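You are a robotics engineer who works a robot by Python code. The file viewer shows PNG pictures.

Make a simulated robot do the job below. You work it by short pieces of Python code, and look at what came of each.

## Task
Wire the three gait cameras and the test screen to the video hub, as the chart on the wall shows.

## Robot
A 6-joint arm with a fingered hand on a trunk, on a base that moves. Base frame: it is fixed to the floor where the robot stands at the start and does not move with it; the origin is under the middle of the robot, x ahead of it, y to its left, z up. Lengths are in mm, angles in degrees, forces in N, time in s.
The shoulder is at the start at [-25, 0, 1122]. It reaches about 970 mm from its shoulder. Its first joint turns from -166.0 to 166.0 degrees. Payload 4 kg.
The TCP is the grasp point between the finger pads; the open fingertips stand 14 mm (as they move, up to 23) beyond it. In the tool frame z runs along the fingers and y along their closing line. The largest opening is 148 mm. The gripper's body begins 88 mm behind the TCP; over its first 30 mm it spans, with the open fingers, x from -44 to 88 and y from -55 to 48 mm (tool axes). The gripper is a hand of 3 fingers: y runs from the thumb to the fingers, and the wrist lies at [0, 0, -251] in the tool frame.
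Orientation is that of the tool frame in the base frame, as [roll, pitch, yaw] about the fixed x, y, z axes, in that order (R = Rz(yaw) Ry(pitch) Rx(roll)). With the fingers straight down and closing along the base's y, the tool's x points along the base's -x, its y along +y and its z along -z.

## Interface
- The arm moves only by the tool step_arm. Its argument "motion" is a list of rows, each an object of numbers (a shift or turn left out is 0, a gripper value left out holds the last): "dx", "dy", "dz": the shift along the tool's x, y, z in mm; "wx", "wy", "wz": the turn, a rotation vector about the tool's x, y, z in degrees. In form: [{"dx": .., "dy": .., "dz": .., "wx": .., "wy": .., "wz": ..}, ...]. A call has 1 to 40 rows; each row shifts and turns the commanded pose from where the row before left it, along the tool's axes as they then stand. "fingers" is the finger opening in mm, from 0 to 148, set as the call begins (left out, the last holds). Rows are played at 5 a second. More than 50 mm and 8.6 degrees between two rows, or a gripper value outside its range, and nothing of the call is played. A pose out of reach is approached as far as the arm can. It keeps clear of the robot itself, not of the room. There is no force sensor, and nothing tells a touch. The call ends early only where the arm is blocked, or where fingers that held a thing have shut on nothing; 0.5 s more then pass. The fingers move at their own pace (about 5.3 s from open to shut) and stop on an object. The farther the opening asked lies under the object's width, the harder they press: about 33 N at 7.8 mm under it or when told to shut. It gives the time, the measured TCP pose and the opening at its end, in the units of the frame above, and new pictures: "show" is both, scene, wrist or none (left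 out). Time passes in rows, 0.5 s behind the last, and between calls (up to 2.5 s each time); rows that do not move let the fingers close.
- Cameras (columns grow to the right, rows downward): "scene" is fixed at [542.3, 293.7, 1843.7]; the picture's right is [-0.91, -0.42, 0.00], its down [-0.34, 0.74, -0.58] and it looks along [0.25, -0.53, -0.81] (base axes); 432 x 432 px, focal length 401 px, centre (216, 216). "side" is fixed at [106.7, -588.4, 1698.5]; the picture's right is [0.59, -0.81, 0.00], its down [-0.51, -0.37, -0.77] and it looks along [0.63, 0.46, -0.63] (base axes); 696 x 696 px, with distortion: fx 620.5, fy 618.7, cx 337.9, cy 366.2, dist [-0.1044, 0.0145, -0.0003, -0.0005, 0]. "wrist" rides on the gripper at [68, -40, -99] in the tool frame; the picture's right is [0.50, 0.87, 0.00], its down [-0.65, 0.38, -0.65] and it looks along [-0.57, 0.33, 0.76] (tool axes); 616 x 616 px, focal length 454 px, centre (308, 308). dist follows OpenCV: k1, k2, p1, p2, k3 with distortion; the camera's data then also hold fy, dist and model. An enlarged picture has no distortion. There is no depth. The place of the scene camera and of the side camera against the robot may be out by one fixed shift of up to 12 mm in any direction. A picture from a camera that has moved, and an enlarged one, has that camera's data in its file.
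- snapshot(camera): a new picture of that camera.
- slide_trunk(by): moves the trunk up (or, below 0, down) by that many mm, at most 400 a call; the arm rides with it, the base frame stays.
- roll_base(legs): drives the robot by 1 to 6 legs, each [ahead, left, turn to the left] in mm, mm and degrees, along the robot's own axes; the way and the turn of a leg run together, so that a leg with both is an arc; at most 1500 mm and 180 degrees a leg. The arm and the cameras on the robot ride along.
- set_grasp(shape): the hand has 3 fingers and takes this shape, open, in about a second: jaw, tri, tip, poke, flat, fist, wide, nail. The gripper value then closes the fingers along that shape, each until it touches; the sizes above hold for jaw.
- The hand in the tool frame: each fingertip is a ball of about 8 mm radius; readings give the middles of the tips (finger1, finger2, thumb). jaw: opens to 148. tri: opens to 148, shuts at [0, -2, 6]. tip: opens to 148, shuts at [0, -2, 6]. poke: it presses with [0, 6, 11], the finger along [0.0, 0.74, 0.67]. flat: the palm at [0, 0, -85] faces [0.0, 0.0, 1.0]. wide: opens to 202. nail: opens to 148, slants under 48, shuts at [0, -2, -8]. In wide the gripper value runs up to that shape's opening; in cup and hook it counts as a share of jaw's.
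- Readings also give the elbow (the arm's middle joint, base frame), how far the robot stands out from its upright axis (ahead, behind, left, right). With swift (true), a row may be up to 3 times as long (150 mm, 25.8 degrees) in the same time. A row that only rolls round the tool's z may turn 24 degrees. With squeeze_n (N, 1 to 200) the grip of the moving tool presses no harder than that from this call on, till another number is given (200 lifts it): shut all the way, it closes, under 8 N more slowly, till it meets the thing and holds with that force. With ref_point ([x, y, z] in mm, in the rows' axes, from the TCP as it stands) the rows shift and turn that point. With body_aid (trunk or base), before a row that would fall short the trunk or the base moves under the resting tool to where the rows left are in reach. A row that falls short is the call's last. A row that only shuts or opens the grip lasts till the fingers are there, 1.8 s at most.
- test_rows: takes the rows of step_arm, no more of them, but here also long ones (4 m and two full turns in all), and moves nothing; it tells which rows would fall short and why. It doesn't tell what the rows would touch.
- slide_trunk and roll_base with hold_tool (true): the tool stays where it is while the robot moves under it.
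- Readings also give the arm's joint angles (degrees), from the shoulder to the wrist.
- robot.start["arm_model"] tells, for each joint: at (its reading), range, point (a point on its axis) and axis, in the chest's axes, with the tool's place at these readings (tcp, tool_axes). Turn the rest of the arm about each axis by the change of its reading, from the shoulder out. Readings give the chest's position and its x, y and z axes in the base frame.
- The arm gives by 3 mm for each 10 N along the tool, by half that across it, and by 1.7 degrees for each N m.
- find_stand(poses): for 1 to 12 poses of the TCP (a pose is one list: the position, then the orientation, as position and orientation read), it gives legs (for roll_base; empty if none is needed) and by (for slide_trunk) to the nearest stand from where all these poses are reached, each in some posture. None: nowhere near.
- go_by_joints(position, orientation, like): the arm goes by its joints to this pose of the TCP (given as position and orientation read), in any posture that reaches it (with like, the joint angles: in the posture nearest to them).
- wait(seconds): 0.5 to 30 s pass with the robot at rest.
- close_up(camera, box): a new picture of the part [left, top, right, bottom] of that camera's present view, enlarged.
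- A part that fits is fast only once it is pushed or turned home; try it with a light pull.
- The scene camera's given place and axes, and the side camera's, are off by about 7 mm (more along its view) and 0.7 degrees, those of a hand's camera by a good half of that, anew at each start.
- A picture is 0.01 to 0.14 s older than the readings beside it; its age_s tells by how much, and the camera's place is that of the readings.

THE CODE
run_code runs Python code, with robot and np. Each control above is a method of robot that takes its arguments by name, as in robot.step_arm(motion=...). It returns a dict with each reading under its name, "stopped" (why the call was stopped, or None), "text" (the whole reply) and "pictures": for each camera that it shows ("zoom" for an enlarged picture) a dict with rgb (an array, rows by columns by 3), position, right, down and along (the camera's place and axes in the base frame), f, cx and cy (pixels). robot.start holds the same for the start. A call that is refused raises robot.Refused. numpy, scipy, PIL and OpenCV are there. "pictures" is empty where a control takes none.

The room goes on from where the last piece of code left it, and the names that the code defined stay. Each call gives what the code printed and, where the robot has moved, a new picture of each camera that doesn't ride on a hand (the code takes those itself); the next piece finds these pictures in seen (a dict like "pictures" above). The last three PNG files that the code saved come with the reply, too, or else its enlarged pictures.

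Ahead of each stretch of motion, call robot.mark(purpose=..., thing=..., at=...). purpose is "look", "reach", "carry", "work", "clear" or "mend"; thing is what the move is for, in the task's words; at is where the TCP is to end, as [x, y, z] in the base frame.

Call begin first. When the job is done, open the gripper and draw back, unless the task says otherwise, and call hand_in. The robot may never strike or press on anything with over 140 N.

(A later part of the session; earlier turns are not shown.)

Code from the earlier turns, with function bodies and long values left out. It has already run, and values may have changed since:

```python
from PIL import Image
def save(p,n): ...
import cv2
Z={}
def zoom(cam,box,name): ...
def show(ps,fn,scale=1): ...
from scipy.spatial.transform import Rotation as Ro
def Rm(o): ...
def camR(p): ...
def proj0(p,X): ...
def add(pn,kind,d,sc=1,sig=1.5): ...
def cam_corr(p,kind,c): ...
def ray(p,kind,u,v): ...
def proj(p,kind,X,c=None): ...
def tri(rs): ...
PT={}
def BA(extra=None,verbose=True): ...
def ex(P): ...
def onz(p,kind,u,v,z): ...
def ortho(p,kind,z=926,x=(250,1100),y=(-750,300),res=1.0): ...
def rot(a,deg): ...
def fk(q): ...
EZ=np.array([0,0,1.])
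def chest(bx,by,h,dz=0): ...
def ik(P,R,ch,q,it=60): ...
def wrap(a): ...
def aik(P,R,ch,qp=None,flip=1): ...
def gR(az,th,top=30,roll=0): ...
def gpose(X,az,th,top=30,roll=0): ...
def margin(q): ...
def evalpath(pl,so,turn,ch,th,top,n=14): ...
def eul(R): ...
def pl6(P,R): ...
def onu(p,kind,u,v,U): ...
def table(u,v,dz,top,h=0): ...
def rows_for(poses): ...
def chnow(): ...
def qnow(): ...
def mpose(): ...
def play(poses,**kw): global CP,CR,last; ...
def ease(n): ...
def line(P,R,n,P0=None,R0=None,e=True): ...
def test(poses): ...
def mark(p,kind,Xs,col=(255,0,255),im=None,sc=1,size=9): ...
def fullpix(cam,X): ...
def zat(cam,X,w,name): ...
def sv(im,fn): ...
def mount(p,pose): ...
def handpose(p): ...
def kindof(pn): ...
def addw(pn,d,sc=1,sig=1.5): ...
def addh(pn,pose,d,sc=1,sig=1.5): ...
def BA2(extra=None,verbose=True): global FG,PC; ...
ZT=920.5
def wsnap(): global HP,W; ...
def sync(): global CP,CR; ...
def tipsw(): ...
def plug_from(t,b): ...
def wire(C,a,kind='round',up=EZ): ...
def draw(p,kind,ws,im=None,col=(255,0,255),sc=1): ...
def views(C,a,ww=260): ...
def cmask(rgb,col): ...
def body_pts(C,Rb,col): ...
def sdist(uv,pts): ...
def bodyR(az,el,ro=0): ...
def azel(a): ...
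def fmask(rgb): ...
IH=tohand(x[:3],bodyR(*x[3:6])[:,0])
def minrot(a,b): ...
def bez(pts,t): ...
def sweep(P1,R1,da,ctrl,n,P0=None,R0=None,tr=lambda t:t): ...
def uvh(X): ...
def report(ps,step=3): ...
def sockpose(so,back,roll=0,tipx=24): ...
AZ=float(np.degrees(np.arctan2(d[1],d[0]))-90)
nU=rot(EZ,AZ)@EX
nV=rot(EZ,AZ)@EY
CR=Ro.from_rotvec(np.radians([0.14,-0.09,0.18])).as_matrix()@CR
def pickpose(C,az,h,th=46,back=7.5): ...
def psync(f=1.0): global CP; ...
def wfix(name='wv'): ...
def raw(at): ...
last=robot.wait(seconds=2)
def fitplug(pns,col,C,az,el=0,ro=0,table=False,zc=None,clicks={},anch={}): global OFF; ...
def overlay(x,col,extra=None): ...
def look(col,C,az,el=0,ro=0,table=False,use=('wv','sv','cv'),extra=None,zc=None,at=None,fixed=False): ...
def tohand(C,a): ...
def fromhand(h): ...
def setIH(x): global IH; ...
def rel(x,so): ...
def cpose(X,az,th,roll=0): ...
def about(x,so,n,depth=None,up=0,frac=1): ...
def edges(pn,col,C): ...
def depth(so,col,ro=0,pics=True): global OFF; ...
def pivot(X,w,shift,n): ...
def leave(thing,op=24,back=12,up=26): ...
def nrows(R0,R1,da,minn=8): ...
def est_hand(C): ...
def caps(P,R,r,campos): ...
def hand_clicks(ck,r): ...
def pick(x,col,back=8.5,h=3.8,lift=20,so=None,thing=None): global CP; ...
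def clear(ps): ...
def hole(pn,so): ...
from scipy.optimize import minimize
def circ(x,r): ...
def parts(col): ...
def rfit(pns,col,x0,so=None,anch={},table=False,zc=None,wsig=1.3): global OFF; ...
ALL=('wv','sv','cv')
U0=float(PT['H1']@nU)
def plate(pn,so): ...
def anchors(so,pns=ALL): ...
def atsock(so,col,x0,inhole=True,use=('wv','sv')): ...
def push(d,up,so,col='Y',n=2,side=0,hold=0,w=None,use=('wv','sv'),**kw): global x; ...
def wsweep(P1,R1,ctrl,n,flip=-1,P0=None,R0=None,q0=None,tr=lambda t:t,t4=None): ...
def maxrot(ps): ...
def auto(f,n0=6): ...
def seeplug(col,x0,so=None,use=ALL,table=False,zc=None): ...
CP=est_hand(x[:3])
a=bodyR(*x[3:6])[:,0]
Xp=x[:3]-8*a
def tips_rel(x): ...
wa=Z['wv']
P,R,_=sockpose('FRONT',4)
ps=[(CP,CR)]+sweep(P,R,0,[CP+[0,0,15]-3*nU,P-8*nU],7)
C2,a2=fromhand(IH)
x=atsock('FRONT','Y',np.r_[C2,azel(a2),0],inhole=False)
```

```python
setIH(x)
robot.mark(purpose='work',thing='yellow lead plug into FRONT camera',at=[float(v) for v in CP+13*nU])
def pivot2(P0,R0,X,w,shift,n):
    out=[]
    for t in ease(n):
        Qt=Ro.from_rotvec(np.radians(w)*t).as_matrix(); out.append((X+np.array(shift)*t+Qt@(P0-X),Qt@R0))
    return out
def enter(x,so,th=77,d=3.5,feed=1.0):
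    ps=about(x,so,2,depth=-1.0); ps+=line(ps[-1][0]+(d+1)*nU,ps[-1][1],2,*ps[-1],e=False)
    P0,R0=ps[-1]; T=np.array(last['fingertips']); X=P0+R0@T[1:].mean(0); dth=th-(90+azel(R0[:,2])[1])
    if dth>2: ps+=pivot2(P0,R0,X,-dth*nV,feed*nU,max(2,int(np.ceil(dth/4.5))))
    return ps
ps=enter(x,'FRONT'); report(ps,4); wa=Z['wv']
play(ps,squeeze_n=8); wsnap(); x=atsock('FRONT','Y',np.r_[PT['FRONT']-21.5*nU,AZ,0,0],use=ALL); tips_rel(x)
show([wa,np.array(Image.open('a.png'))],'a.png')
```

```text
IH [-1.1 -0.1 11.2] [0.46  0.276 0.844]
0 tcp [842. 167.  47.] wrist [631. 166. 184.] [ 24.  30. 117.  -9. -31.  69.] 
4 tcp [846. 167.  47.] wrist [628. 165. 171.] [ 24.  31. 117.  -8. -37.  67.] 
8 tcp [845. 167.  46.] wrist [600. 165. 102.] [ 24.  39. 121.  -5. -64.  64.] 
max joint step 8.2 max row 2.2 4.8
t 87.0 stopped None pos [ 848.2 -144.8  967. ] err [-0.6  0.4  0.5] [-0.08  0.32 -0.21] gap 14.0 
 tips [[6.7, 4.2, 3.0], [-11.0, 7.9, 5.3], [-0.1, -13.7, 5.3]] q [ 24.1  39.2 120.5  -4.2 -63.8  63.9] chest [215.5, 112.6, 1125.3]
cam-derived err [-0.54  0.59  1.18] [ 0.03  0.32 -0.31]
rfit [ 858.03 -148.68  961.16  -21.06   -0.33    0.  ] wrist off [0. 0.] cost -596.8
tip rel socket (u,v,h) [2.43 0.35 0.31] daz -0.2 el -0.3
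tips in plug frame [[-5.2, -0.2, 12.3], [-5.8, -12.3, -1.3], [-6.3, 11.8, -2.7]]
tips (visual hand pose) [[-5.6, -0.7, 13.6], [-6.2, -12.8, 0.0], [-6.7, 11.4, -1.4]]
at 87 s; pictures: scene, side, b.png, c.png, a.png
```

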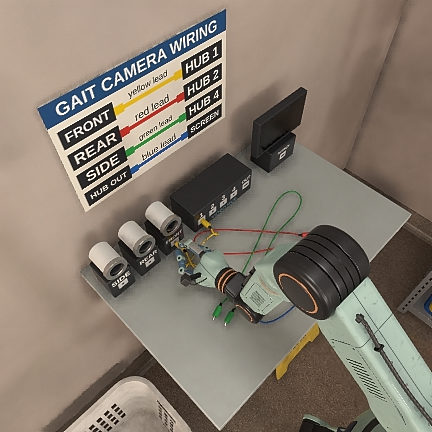

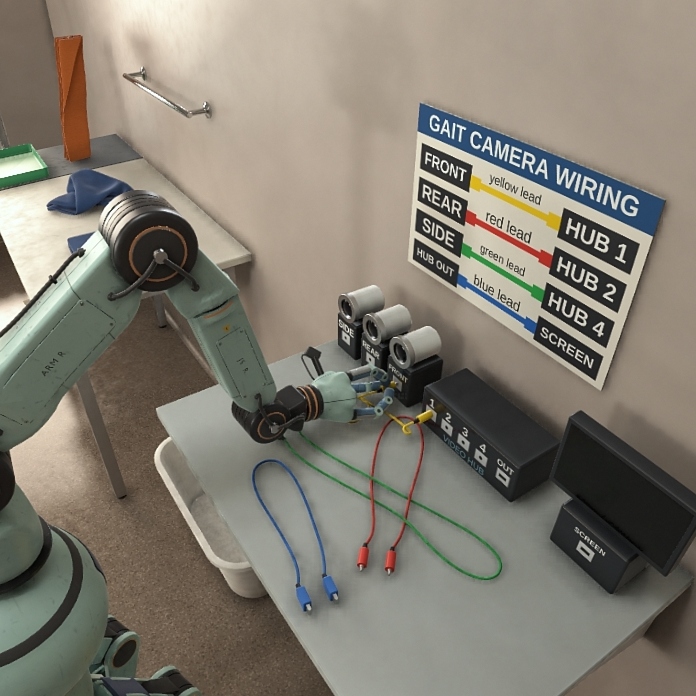

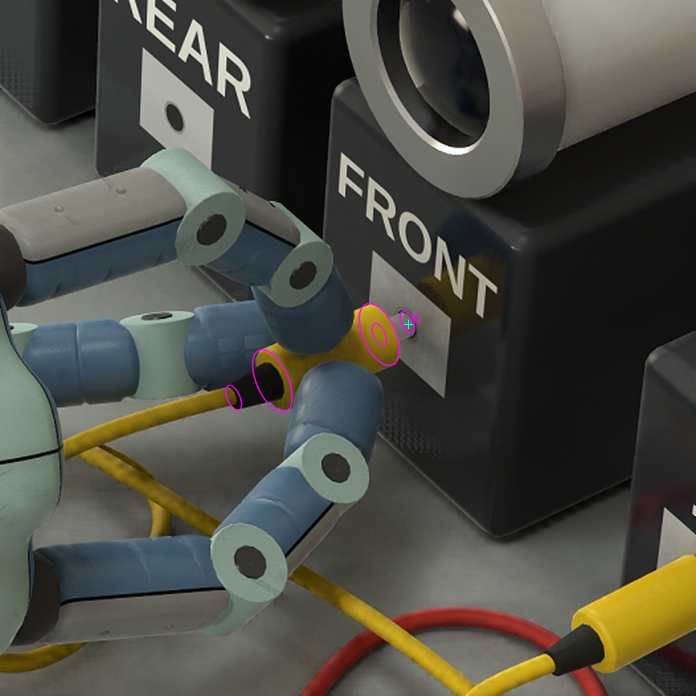

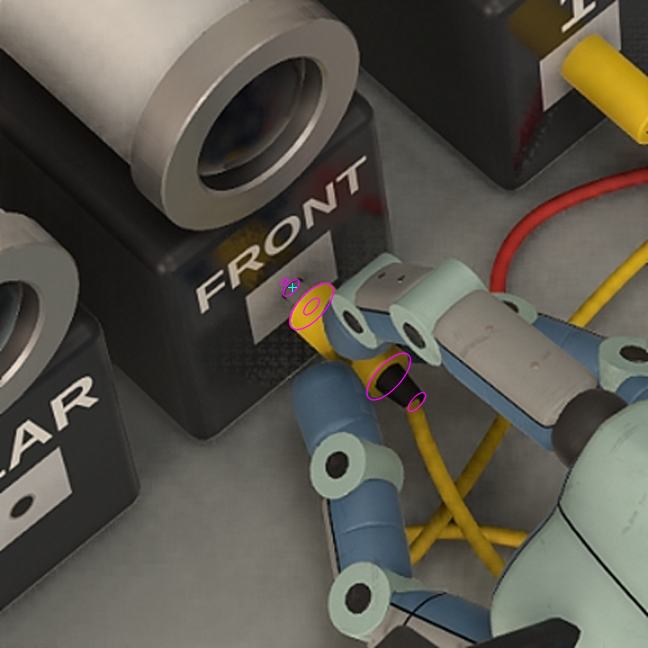

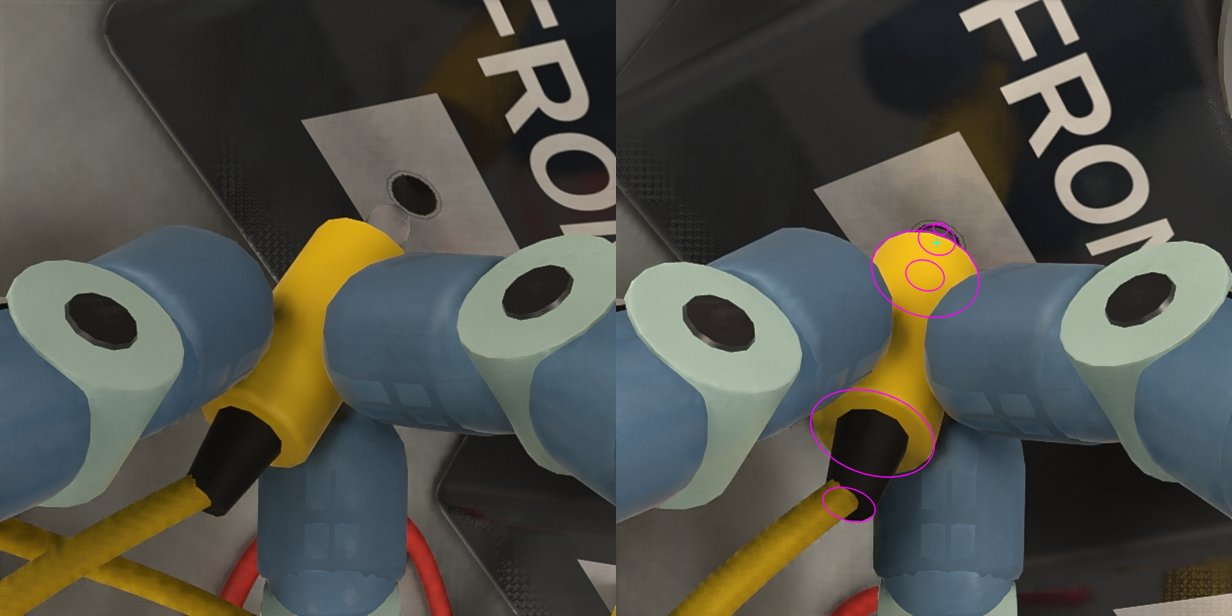

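```python
setIH(x); IH=(IH[0]+CR.T@nU*1.8,IH[1])
push(4,0,'FRONT',hold=1,use=ALL,fingers=0,squeeze_n=22); tips_rel(x);
```

```text
IH [-2.6 -1.4 10.8] [0.184 0.119 0.976]
t 88.1 stopped None pos [ 849.4 -146.9  966.9] err [-3.2 -0.3  0.4] [-0.04  0.36 -0.23] gap 14.9 
 tips [[3.1, 1.6, 1.1], [-10.6, 8.4, 4.7], [0.2, -12.6, 4.6]] q [ 24.1  39.3 120.1  -4.3 -63.4  63.9] chest [215.3, 112.6, 1125.3]
cam-derived err [-3.62  0.9   0.26] [-0.07  0.4  -0.22]
rfit [ 858.45 -149.62  960.18  -19.35    2.      0.  ] wrist off [0. 0.] cost -474.6
tip rel socket (u,v,h) [3.14 0.34 0.31] daz 1.5 el 2.0
tips in plug frame [[-4.4, 1.1, 9.6], [-3.3, -11.7, 0.5], [-3.3, 11.9, -0.6]]
commanded depth 8.2
tips (visual hand pose) [[-6.6, 0.2, 10.1], [-5.6, -12.6, 1.1], [-5.6, 10.9, -0.1]]
at 88 s; pictures: scene, side, b.png, c.png, a.png
```

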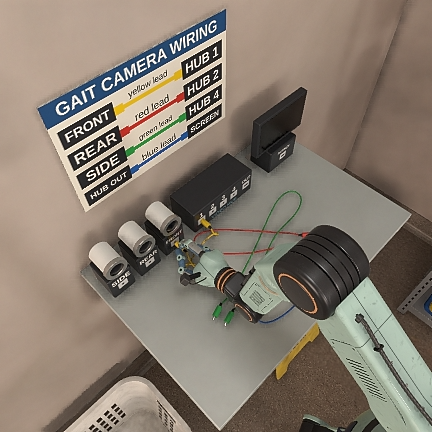

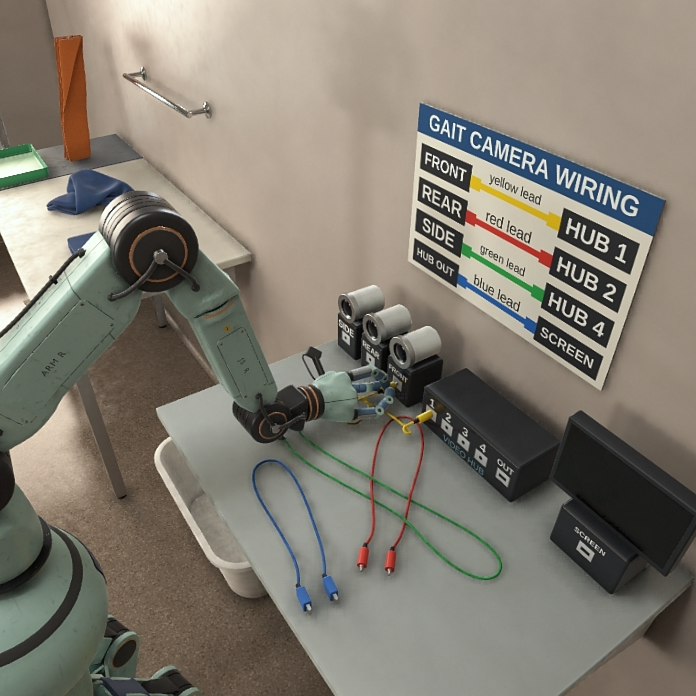

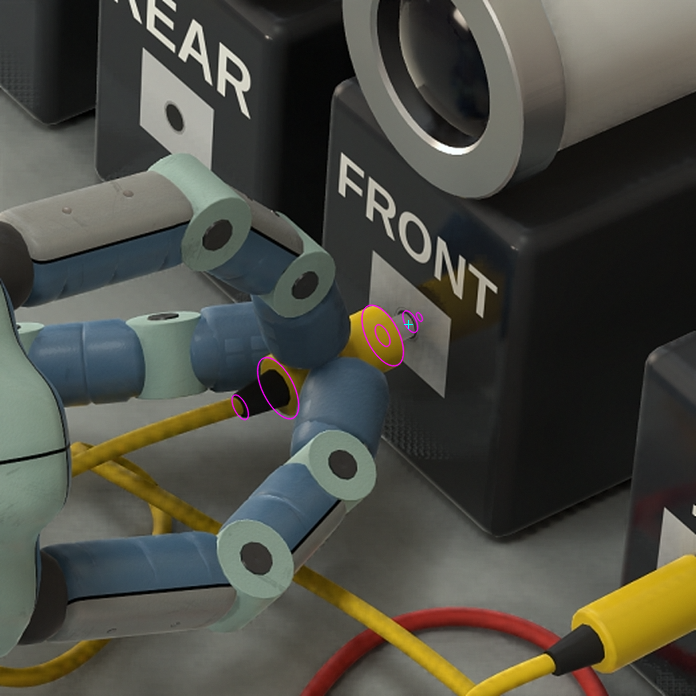

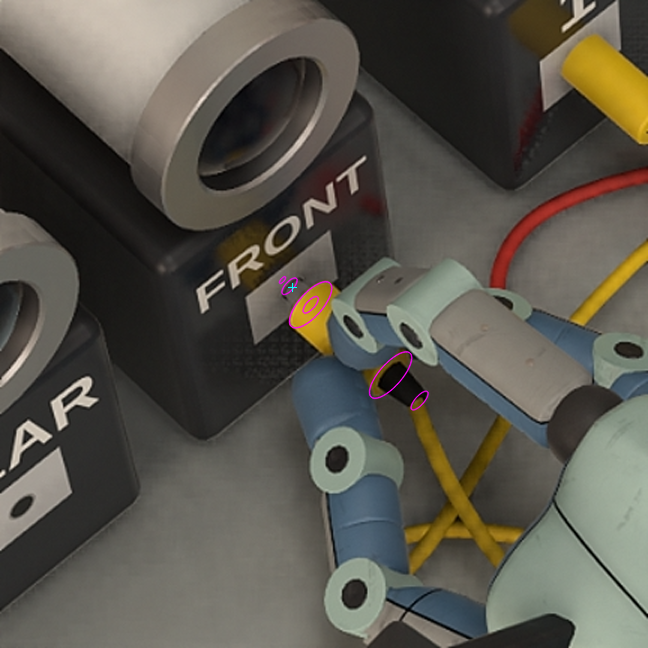

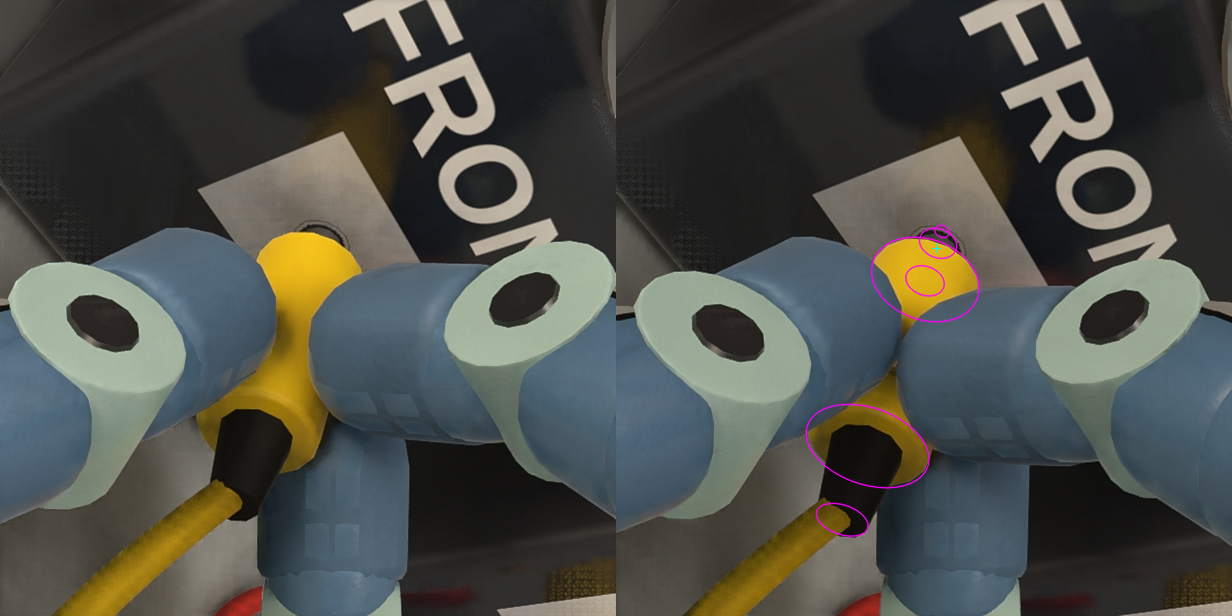

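```python
wa=Z['wv']; wsnap(); x=atsock('FRONT','Y',x,use=ALL); tips_rel(x); show([wa,Z['wv']],'a.png')
```

```text
cam-derived err [-3.62  0.9   0.26] [-0.07  0.4  -0.22]
rfit [ 858.47 -149.61  960.19  -19.35    2.05    0.  ] wrist off [0. 0.] cost -479.6
tip rel socket (u,v,h) [3.15 0.35 0.33] daz 1.5 el 2.0
tips in plug frame [[-4.4, 1.0, 9.6], [-3.3, -11.7, 0.5], [-3.3, 11.8, -0.6]]
tips (visual hand pose) [[-6.6, 0.1, 10.1], [-5.6, -12.6, 1.1], [-5.6, 10.9, -0.1]]
at 88 s; pictures: b.png, c.png, a.png
```

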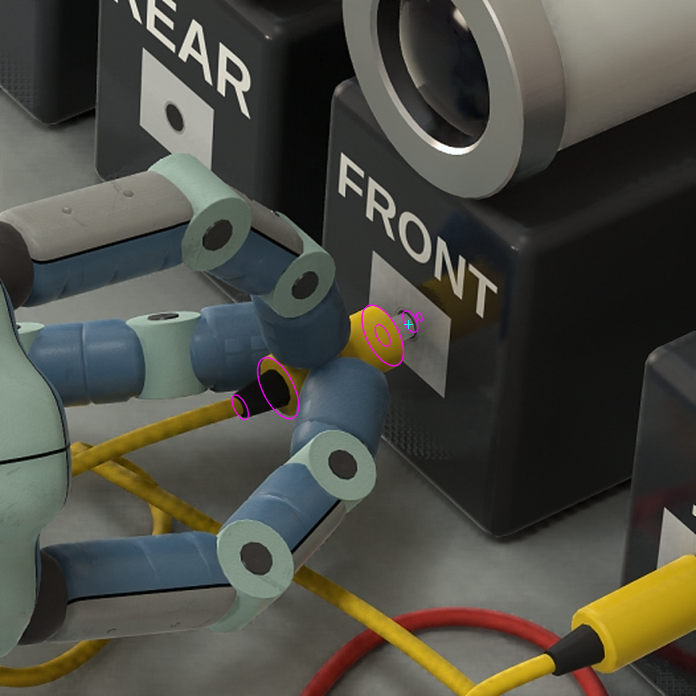

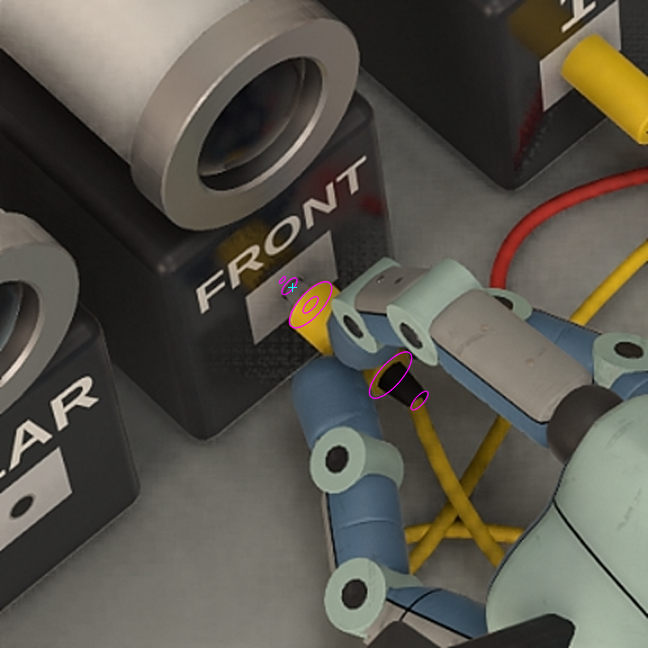

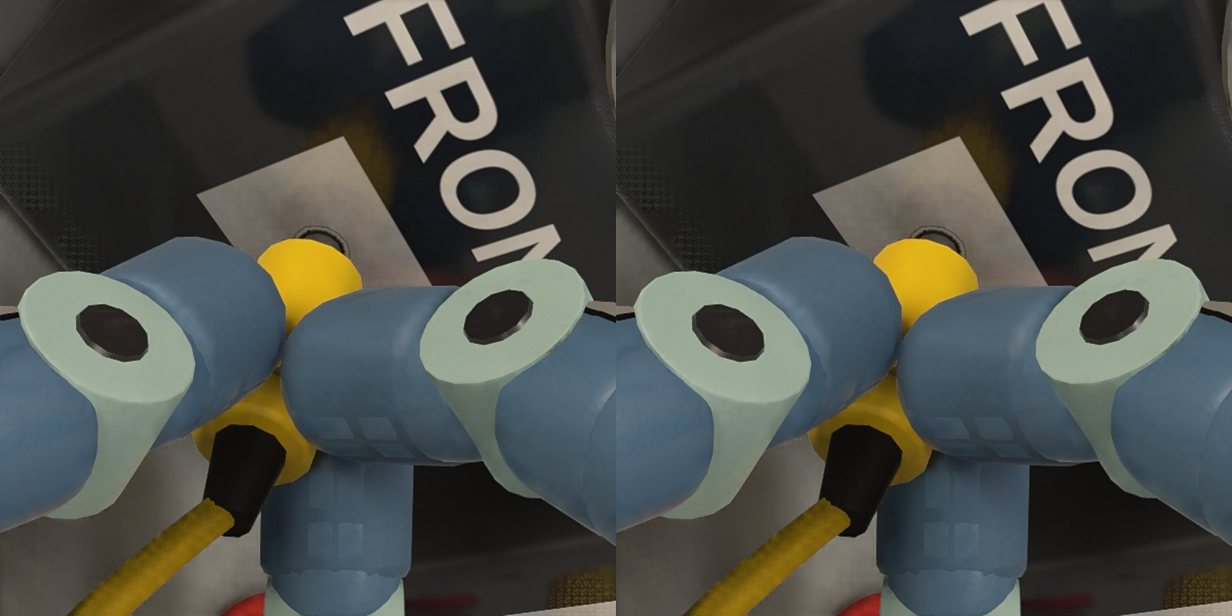

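```python
ph=zat('side',PT['H3']+55*nU+[0,0,20],170,'s_hubf'); pc=zat('scene',PT['H3']+55*nU+[0,0,20],105,'c_hubf')
def rbox(par):
    u1,v0,v1,h,r=par; n=6; d=np.array([[np.cos(a)*np.cos(b),np.sin(a)*np.cos(b),np.sin(b)] for a in np.linspace(0,2*np.pi,24,endpoint=False) for b in np.linspace(-np.pi/2,np.pi/2,13)])
    P=np.vstack([np.array([u,v,z])+r*d for u in(U0+r,u1-r) for v in(v0+r,v1-r) for z in(r,h-r)])
    return P@np.array([nU,nV,EZ])+[0,0,ZT]
def sil_score(par):
    B=rbox(par); tot=0
    for p,k in((ph,'side'),(pc,'scene')):
        uv=proj(p,k,B); H=cv2.convexHull(uv.astype(np.float32))[:,0]; A=H;Bq=np.roll(H,-1,0); L=np.linalg.norm(Bq-A,axis=1); cs=np.r_[0,np.cumsum(L)]; t=np.linspace(0,cs[-1],500,endpoint=False); i=np.searchsorted(cs,t,'right')-1
        e=(Bq-A)[i]/L[i,None]; q=A[i]+e*(t-cs[i])[:,None]-0.5; n=np.c_[e[:,1],-e[:,0]]; n*=np.sign(((q-q.mean(0))*n).sum(1))[:,None]
        g=GG[k]; from scipy.ndimage import map_coordinates as mc
        tot+=np.clip(mc(g,(q+n).T[::-1],order=1)-mc(g,(q-n).T[::-1],order=1),0,200).sum()
    return -tot
GG={k:cv2.GaussianBlur(cv2.cvtColor(p['rgb'],cv2.COLOR_RGB2GRAY).astype(np.float32),(0,0),1.5) for p,k in((ph,'side'),(pc,'scene'))}
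rs=[minimize(sil_score,[u1,-133,98,h,4],method='Powell',bounds=[(960,1010),(-145,-125),(90,110),(80,95),(2,7)]) for u1 in(980,990) for h in (86,)]
for r in rs: print(r.x.round(1),r.fun)
par=min(rs,key=lambda r:r.fun).x
for p,k,fn,sc in((ph,'side','a.png',1.3),(pc,'scene','b.png',2)):
    im=cv2.resize(p['rgb'],None,fx=sc,fy=sc,interpolation=cv2.INTER_CUBIC); H=cv2.convexHull((proj(p,k,rbox(par))*sc-0.5).astype(np.float32)); cv2.polylines(im,[(H*16).astype(np.int32)],True,(255,0,255),1,cv2.LINE_AA,4); sv(im,fn)
```

```text
[1000.6 -133.4   94.9   85.1    6.4] -10477.338
[1000.6 -133.4   94.9   85.1    6.4] -10477.338
at 88 s; pictures: a.png, b.png
```

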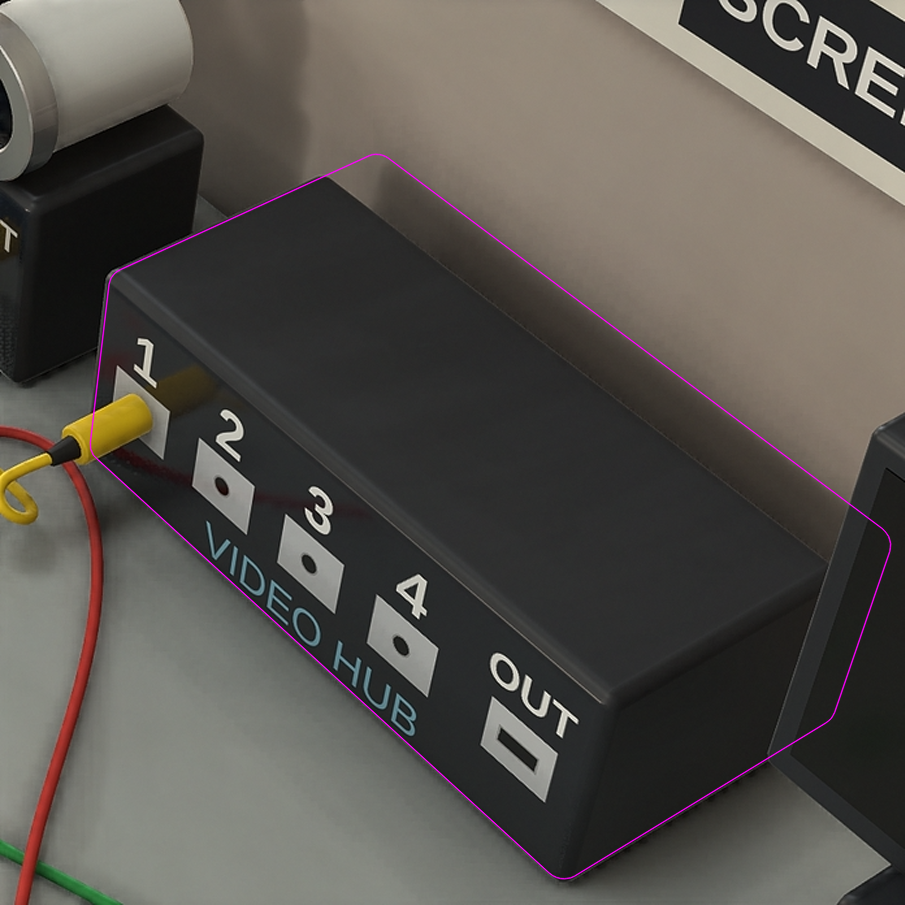

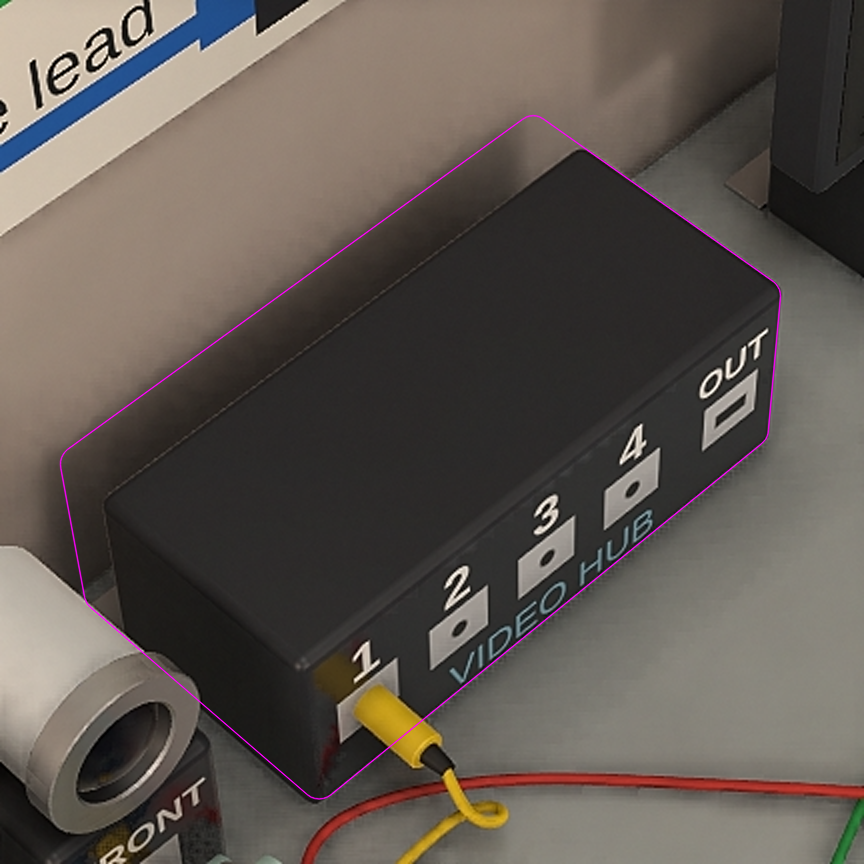

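```python
x0_=np.array([976,-134,96,84,4.])
r=minimize(sil_score,x0_,method='Nelder-Mead',options=dict(initial_simplex=np.vstack([x0_,x0_+np.eye(5)]))); par=r.x; print(par.round(2),r.fun)
for p,k,fn,sc in((ph,'side','a.png',1.3),(pc,'scene','b.png',2)):
    im=cv2.resize(p['rgb'],None,fx=sc,fy=sc,interpolation=cv2.INTER_CUBIC); H=cv2.convexHull((proj(p,k,rbox(par))*sc-0.5).astype(np.float32)); cv2.polylines(im,[(H*16).astype(np.int32)],True,(255,0,255),1,cv2.LINE_AA,4); sv(im,fn)
```

```text
[ 975.99 -133.58   96.35   84.47    6.34] -10489.3505859375
at 88 s; pictures: a.png, b.png
```

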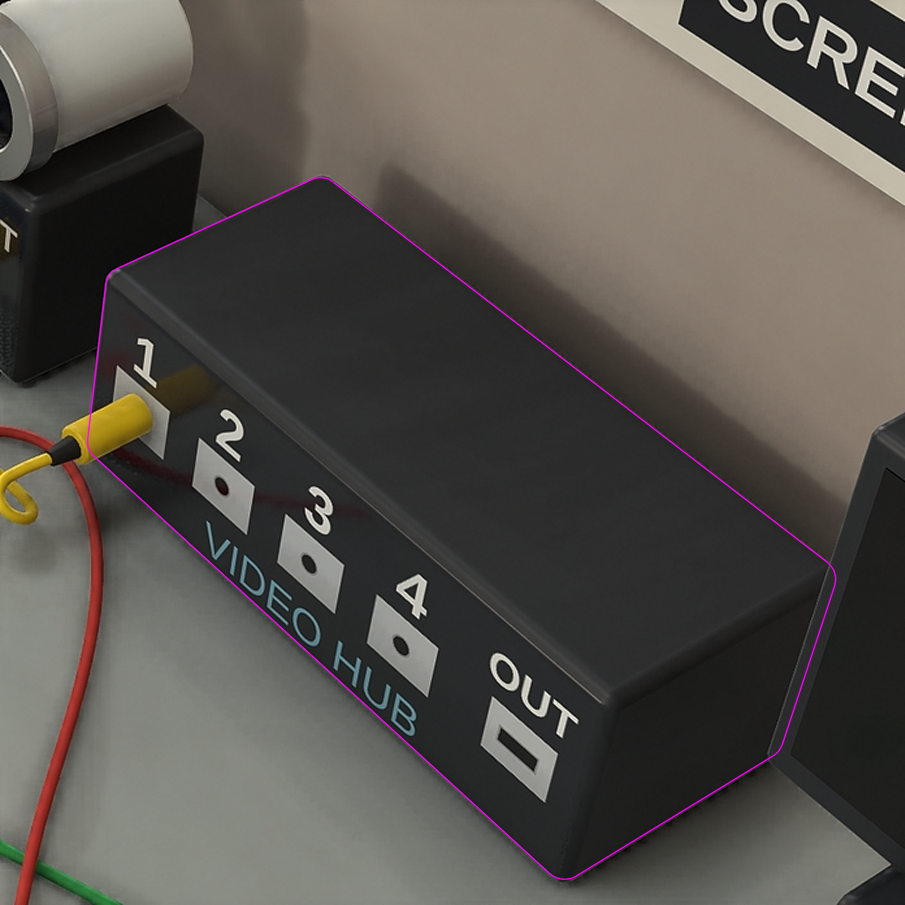

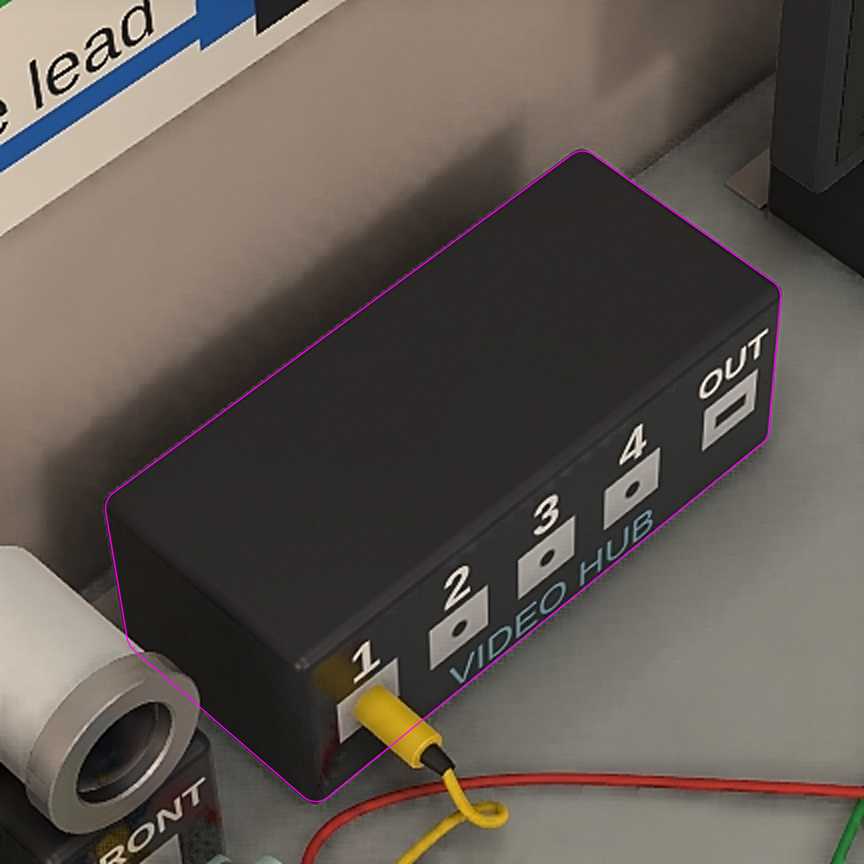

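```python
HT=84.0
def W3(u,v,h): return u*nU+v*nV+np.array([0,0,ZT+h])
IH=(CR.T@(x[:3]-est_hand(x[:3])),CR.T@bodyR(*x[3:6])[:,0]); print(IH)
P,R=gpose(W3(U0-8,76,HT+16),AZ,58)
robot.mark(purpose='mend',thing='yellow lead plug, reseat in the fingers on the hub edge',at=[float(v) for v in P])
ps=line(CP-12*nU,CR,2,e=False); ps+=sweep(P,R,0,[ps[-1][0]-14*nU+[0,0,25],P-35*nU+[0,0,18]],10,*ps[-1]); report(ps,3); clear(ps)
play(ps,fingers=11,squeeze_n=5); wsnap(); C2,a2=fromhand(IH); x=seeplug('Y',np.r_[C2,azel(a2),0]); tips_rel(x); print(uvh(x[:3]))
```

```text
(array([-3.86025338, -2.43632323, 10.14129638]), array([0.23415532, 0.11373775, 0.96552318]))
0 tcp [843. 167.  46.] wrist [598. 165. 102.] [ 24.  39. 121.  -5. -65.  64.] 
3 tcp [832. 161.  59.] wrist [591. 160. 128.] [ 25.  35. 123.  -6. -60.  65.] 
6 tcp [834. 122.  94.] wrist [602. 121. 190.] [ 31.  28. 121. -15. -44.  71.] 
9 tcp [853.  82. 114.] wrist [634.  81. 236.] [ 35.  26. 113. -31. -30.  84.] 
11 tcp [868.  76. 110.] wrist [655.  76. 243.] [ 36.  27. 109. -37. -25.  91.] 
max joint step 5.7 max row 20.7 2.4
clearance (20, 11, (-31, 17, -10)) body (56, 11, (0, 0, -105))
t 90.9 stopped None pos [ 836.4 -238.9 1032.9] err [-1.3 -0.6  2. ] [-0.05  0.04 -0.29] gap 15.0 
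 tips [[9.4, 5.3, 4.3], [-11.7, 8.5, 5.1], [-0.1, -14.8, 6.2]] q [ 35.6  26.8 108.7 -36.8 -24.4  90.5] chest [215.7, 112.5, 1125.3]
cam-derived err [-1.6   0.59  1.45] [-0.04  0.13 -0.38]
rfit [ 843.26 -241.34 1021.49  -20.24  -16.52    0.  ] wrist off [-0.5 -0.3] cost -698.0
tips in plug frame [[-1.7, 0.9, 16.5], [-5.5, -12.3, 0.2], [-4.6, 13.7, -1.6]]
tips (visual hand pose) [[-3.3, 0.1, 17.3], [-7.1, -13.2, 1.0], [-6.2, 12.8, -0.8]]
[873.88499217  75.14900634 100.98666912]
at 91 s; pictures: scene, side, a.png, b.png, c.png
```

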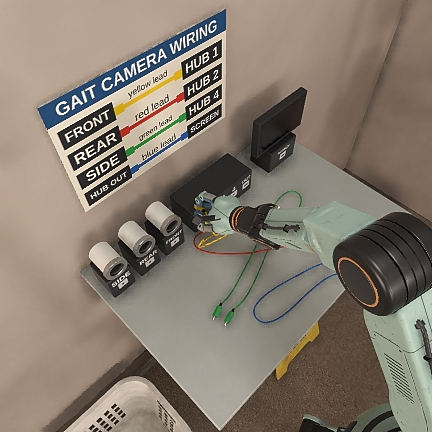

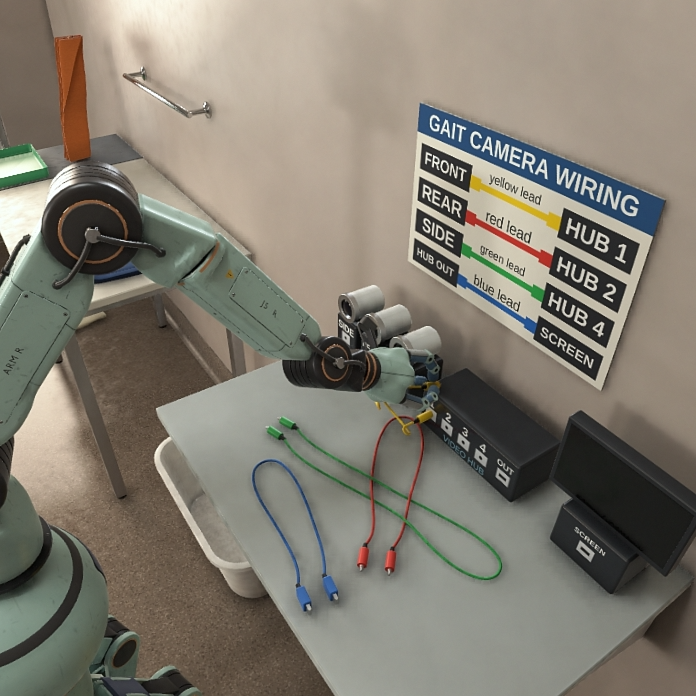

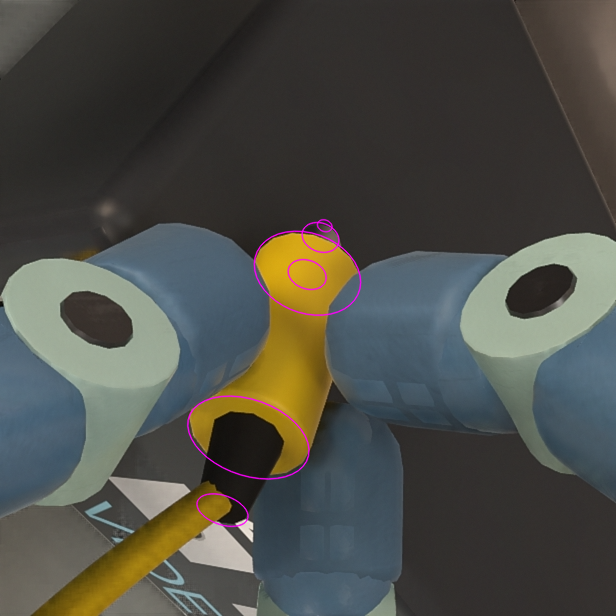

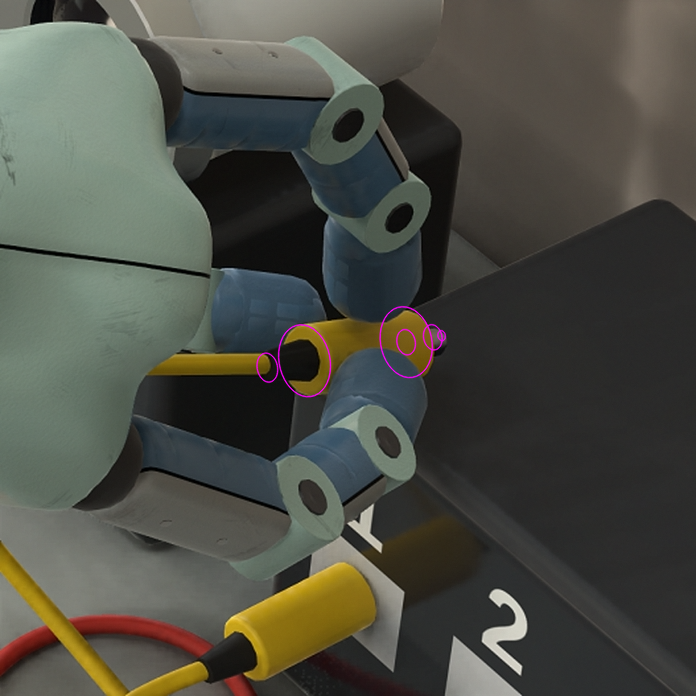

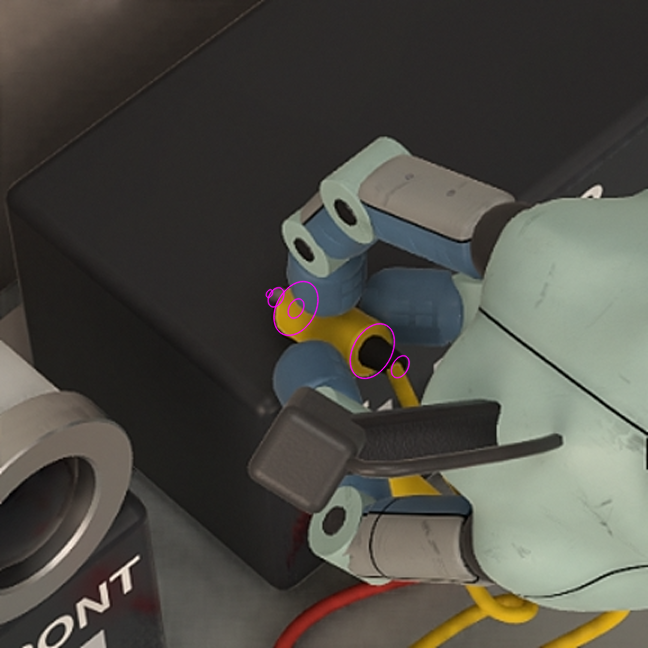

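```python
CP=est_hand(x[:3])
T=np.array(last['fingertips']); Xp=CP+CR@T[1:].mean(0); print(uvh(Xp))
ps=pivot(Xp,7*nV,W3(U0-6.5,uvh(Xp)[1],HT+7.3)-Xp,4)
play(ps); wsnap(); x=seeplug('Y',np.r_[W3(U0,75,HT+7),AZ,0,0]); tips_rel(x); print(uvh(x[:3]))
```

```text
[867.55544331  74.8970687  102.99075598]
t 92.3 stopped None pos [ 840.3 -239.4 1021.3] err [1.2 0.4 0.7] [-0.42  0.05 -0.19] gap 14.8 
 tips [[9.4, 5.3, 4.3], [-11.1, 7.3, 4.5], [-0.1, -14.8, 6.2]] q [ 35.1  27.7 104.1 -55.6 -16.1 109. ] chest [215.6, 112.5, 1125.3]
cam-derived err [0.77 0.58 0.42] [-0.37  0.02 -0.21]
rfit [ 846.46 -241.97 1011.91  -18.05   -0.65    0.  ] wrist off [ 0.2 -0.3] cost -709.7
tips in plug frame [[2.3, -0.6, 14.4], [-8.5, -12.1, 1.1], [-6.9, 12.5, -1.2]]
tips (visual hand pose) [[2.6, 0.0, 14.5], [-8.3, -11.4, 1.3], [-6.6, 13.2, -1.0]]
[877.1077449   75.70242651  91.40685308]
at 92 s; pictures: scene, side, a.png, b.png, c.png
```

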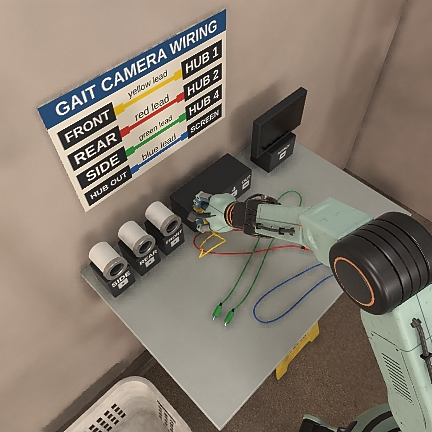

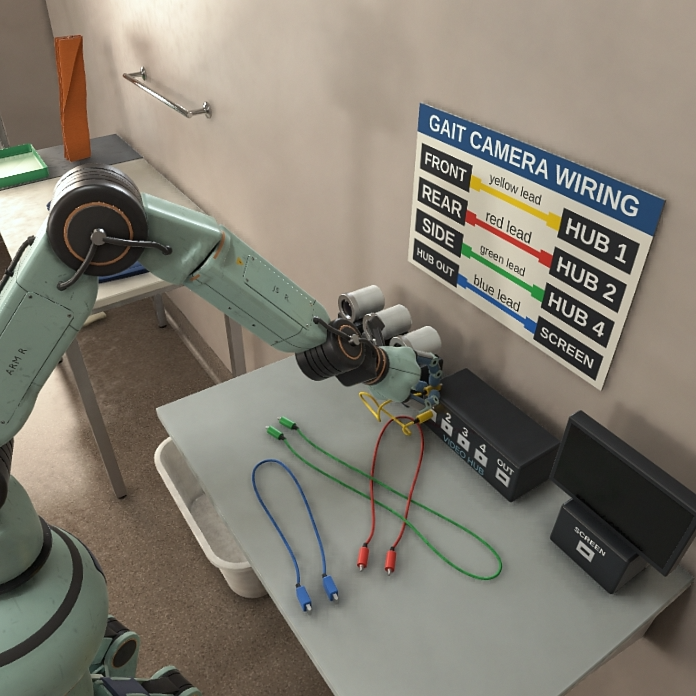

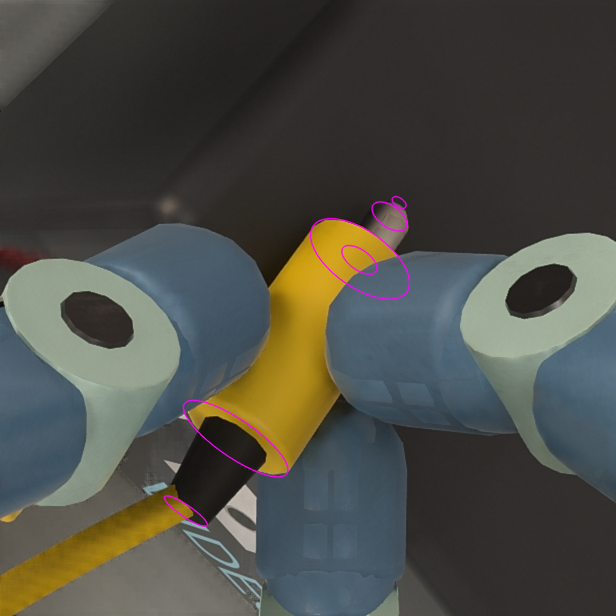

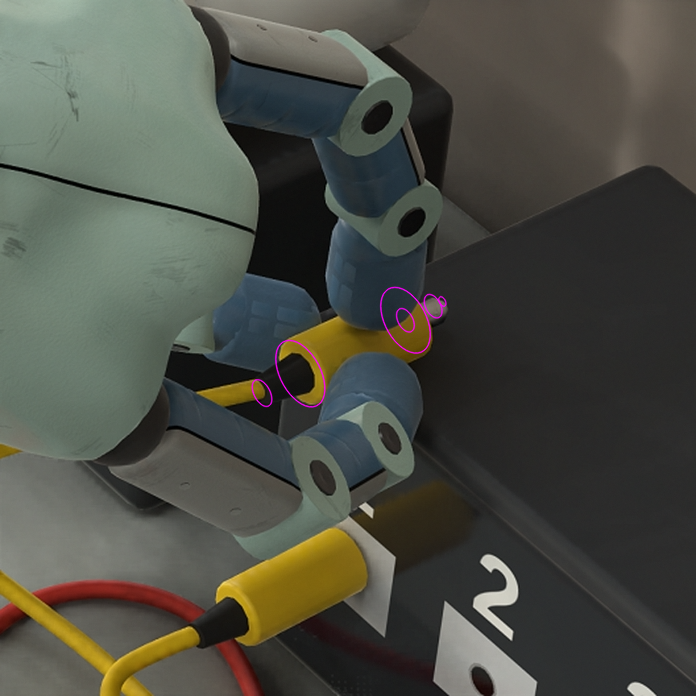

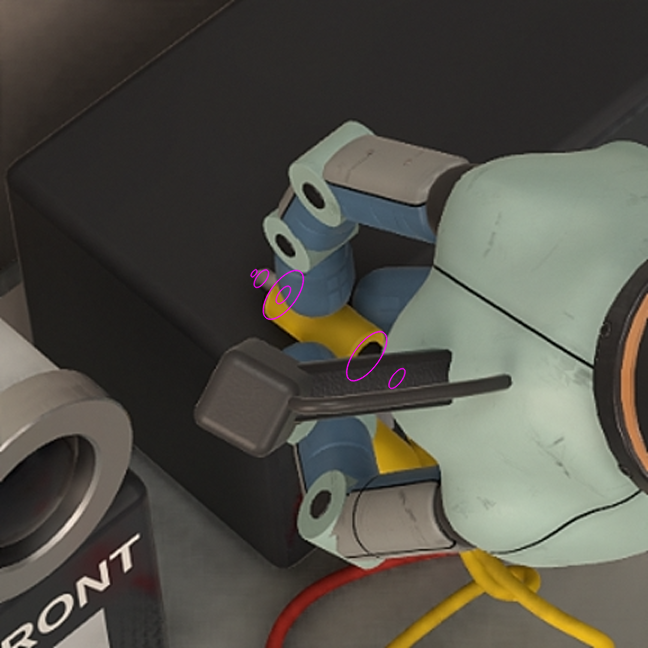

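```python
import inspect
print(last['text'])
print(CP,CR,x)
x=seeplug('Y',x); print(uvh(x[:3])); tips_rel(x)
```

```text
clock: 92.3
position: [840.3, -239.4, 1021.3]
orientation: [147.8, -42.1, 21.8]
finger_gap: 14.8
shape: jaw
fingertips: [[9.4, 5.3, 4.3], [-11.1, 7.3, 4.5], [-0.1, -14.8, 6.2]]
joint angles: [35.1, 27.7, 0.0, 104.1, -55.6, -16.1, 109.0]
elbow: [458.7, -4.5, 1407.1]
joints allow a turn about the tool's z of: [60.0, -280.0]
trunk travel left (down, up): [-272.0, 45.0]
robot x, y, heading: [273.4, 113.3, -0.1]
stands out: [593.0, 280.0, 363.0, 391.0]
chest position: [215.6, 112.5, 1125.3]
chest axes: [[0.9908, 0.0, -0.1357], [0.0, 1.0, 0.0], [0.1357, 0.0, 0.9908]]
[ 839.13717791 -239.7969815  1020.55053115] [[ 0.68745038 -0.01476086  0.72608132]
 [ 0.27284627 -0.92129971 -0.27705912]
 [ 0.67302815  0.38857298 -0.62932039]] [ 846.4633849  -241.96816227 1011.90685308  -18.05366966   -0.65164433    0.        ]
rfit [ 846.48 -241.96 1011.91  -18.11   -0.74    0.  ] wrist off [ 0.2 -0.3] cost -709.2
tips in plug frame [[2.3, -0.6, 14.4], [-8.5, -12.1, 1.1], [-6.9, 12.5, -1.2]]
[877.11712744  75.71192156  91.41020663]
tips (visual hand pose) [[2.5, 0.0, 14.5], [-8.2, -11.4, 1.2], [-6.7, 13.1, -1.0]]
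at 92 s; pictures: a.png, b.png, c.png
```

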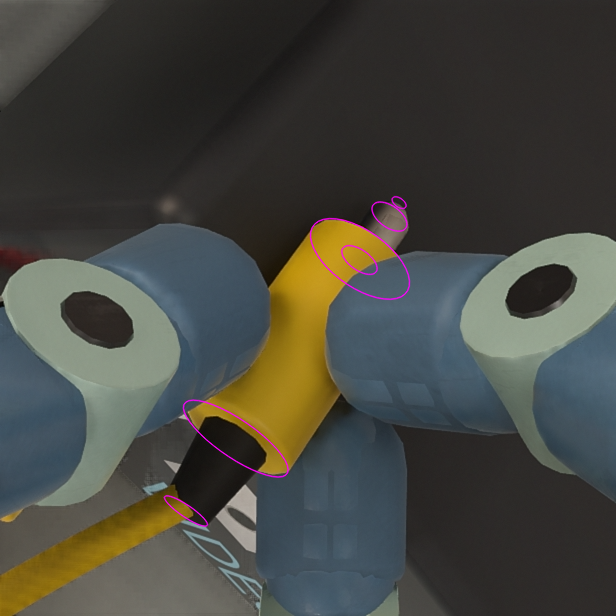

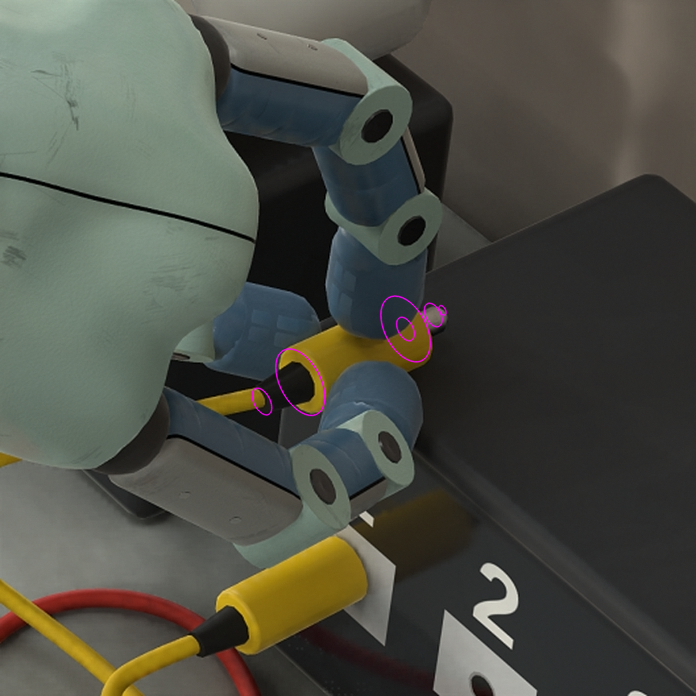

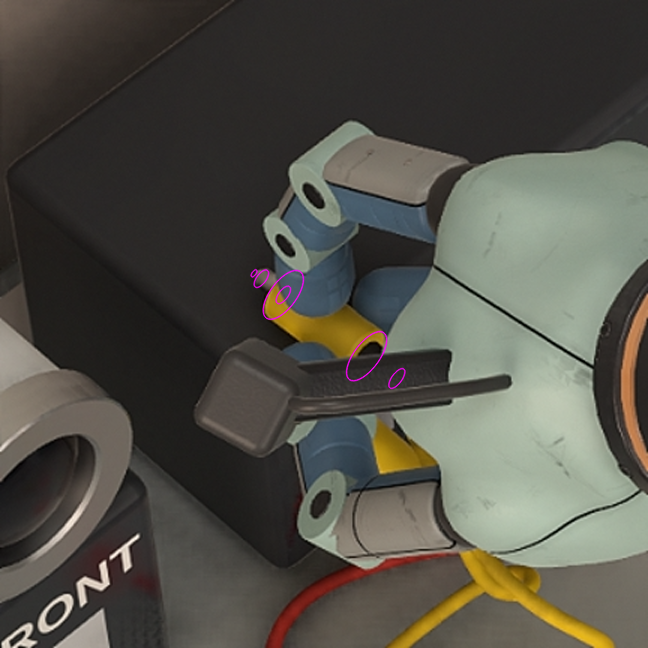

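```python
P1=CP+[0,0,-5.0]
robot.mark(purpose='mend',thing='yellow lead plug',at=[float(v) for v in P1])
play(line(P1,CR,3),fingers=17); wsnap()
x=seeplug('Y',x); print(uvh(x[:3])); tips_rel(x)
```

```text
t 93.5 stopped None pos [ 838.4 -239.6 1017.9] err [-0.7  0.2  2.3] [-0.04 -0.12 -0.22] gap 17.1 
 tips [[10.4, 7.4, 4.2], [-11.6, 9.7, 6.2], [0.1, -15.8, 6.6]] q [ 35.1  28.  104.3 -54.9 -16.5 108.6] chest [215.1, 112.6, 1125.3]
cam-derived err [-0.19  0.99  2.58] [-0.05 -0.06 -0.26]
rfit [ 846.83 -241.99 1011.29  -20.39    0.99    0.  ] wrist off [ 0.4 -0.3] cost -817.5
tips in plug frame [[3.5, -1.9, 11.4], [-6.6, -14.8, -3.6], [-7.7, 13.1, -5.8]]
[877.45622358  75.808083    90.78814964]
tips (visual hand pose) [[3.1, -1.3, 12.9], [-6.9, -14.2, -2.1], [-8.1, 13.7, -4.4]]
at 94 s; pictures: scene, side, a.png, b.png, c.png
```

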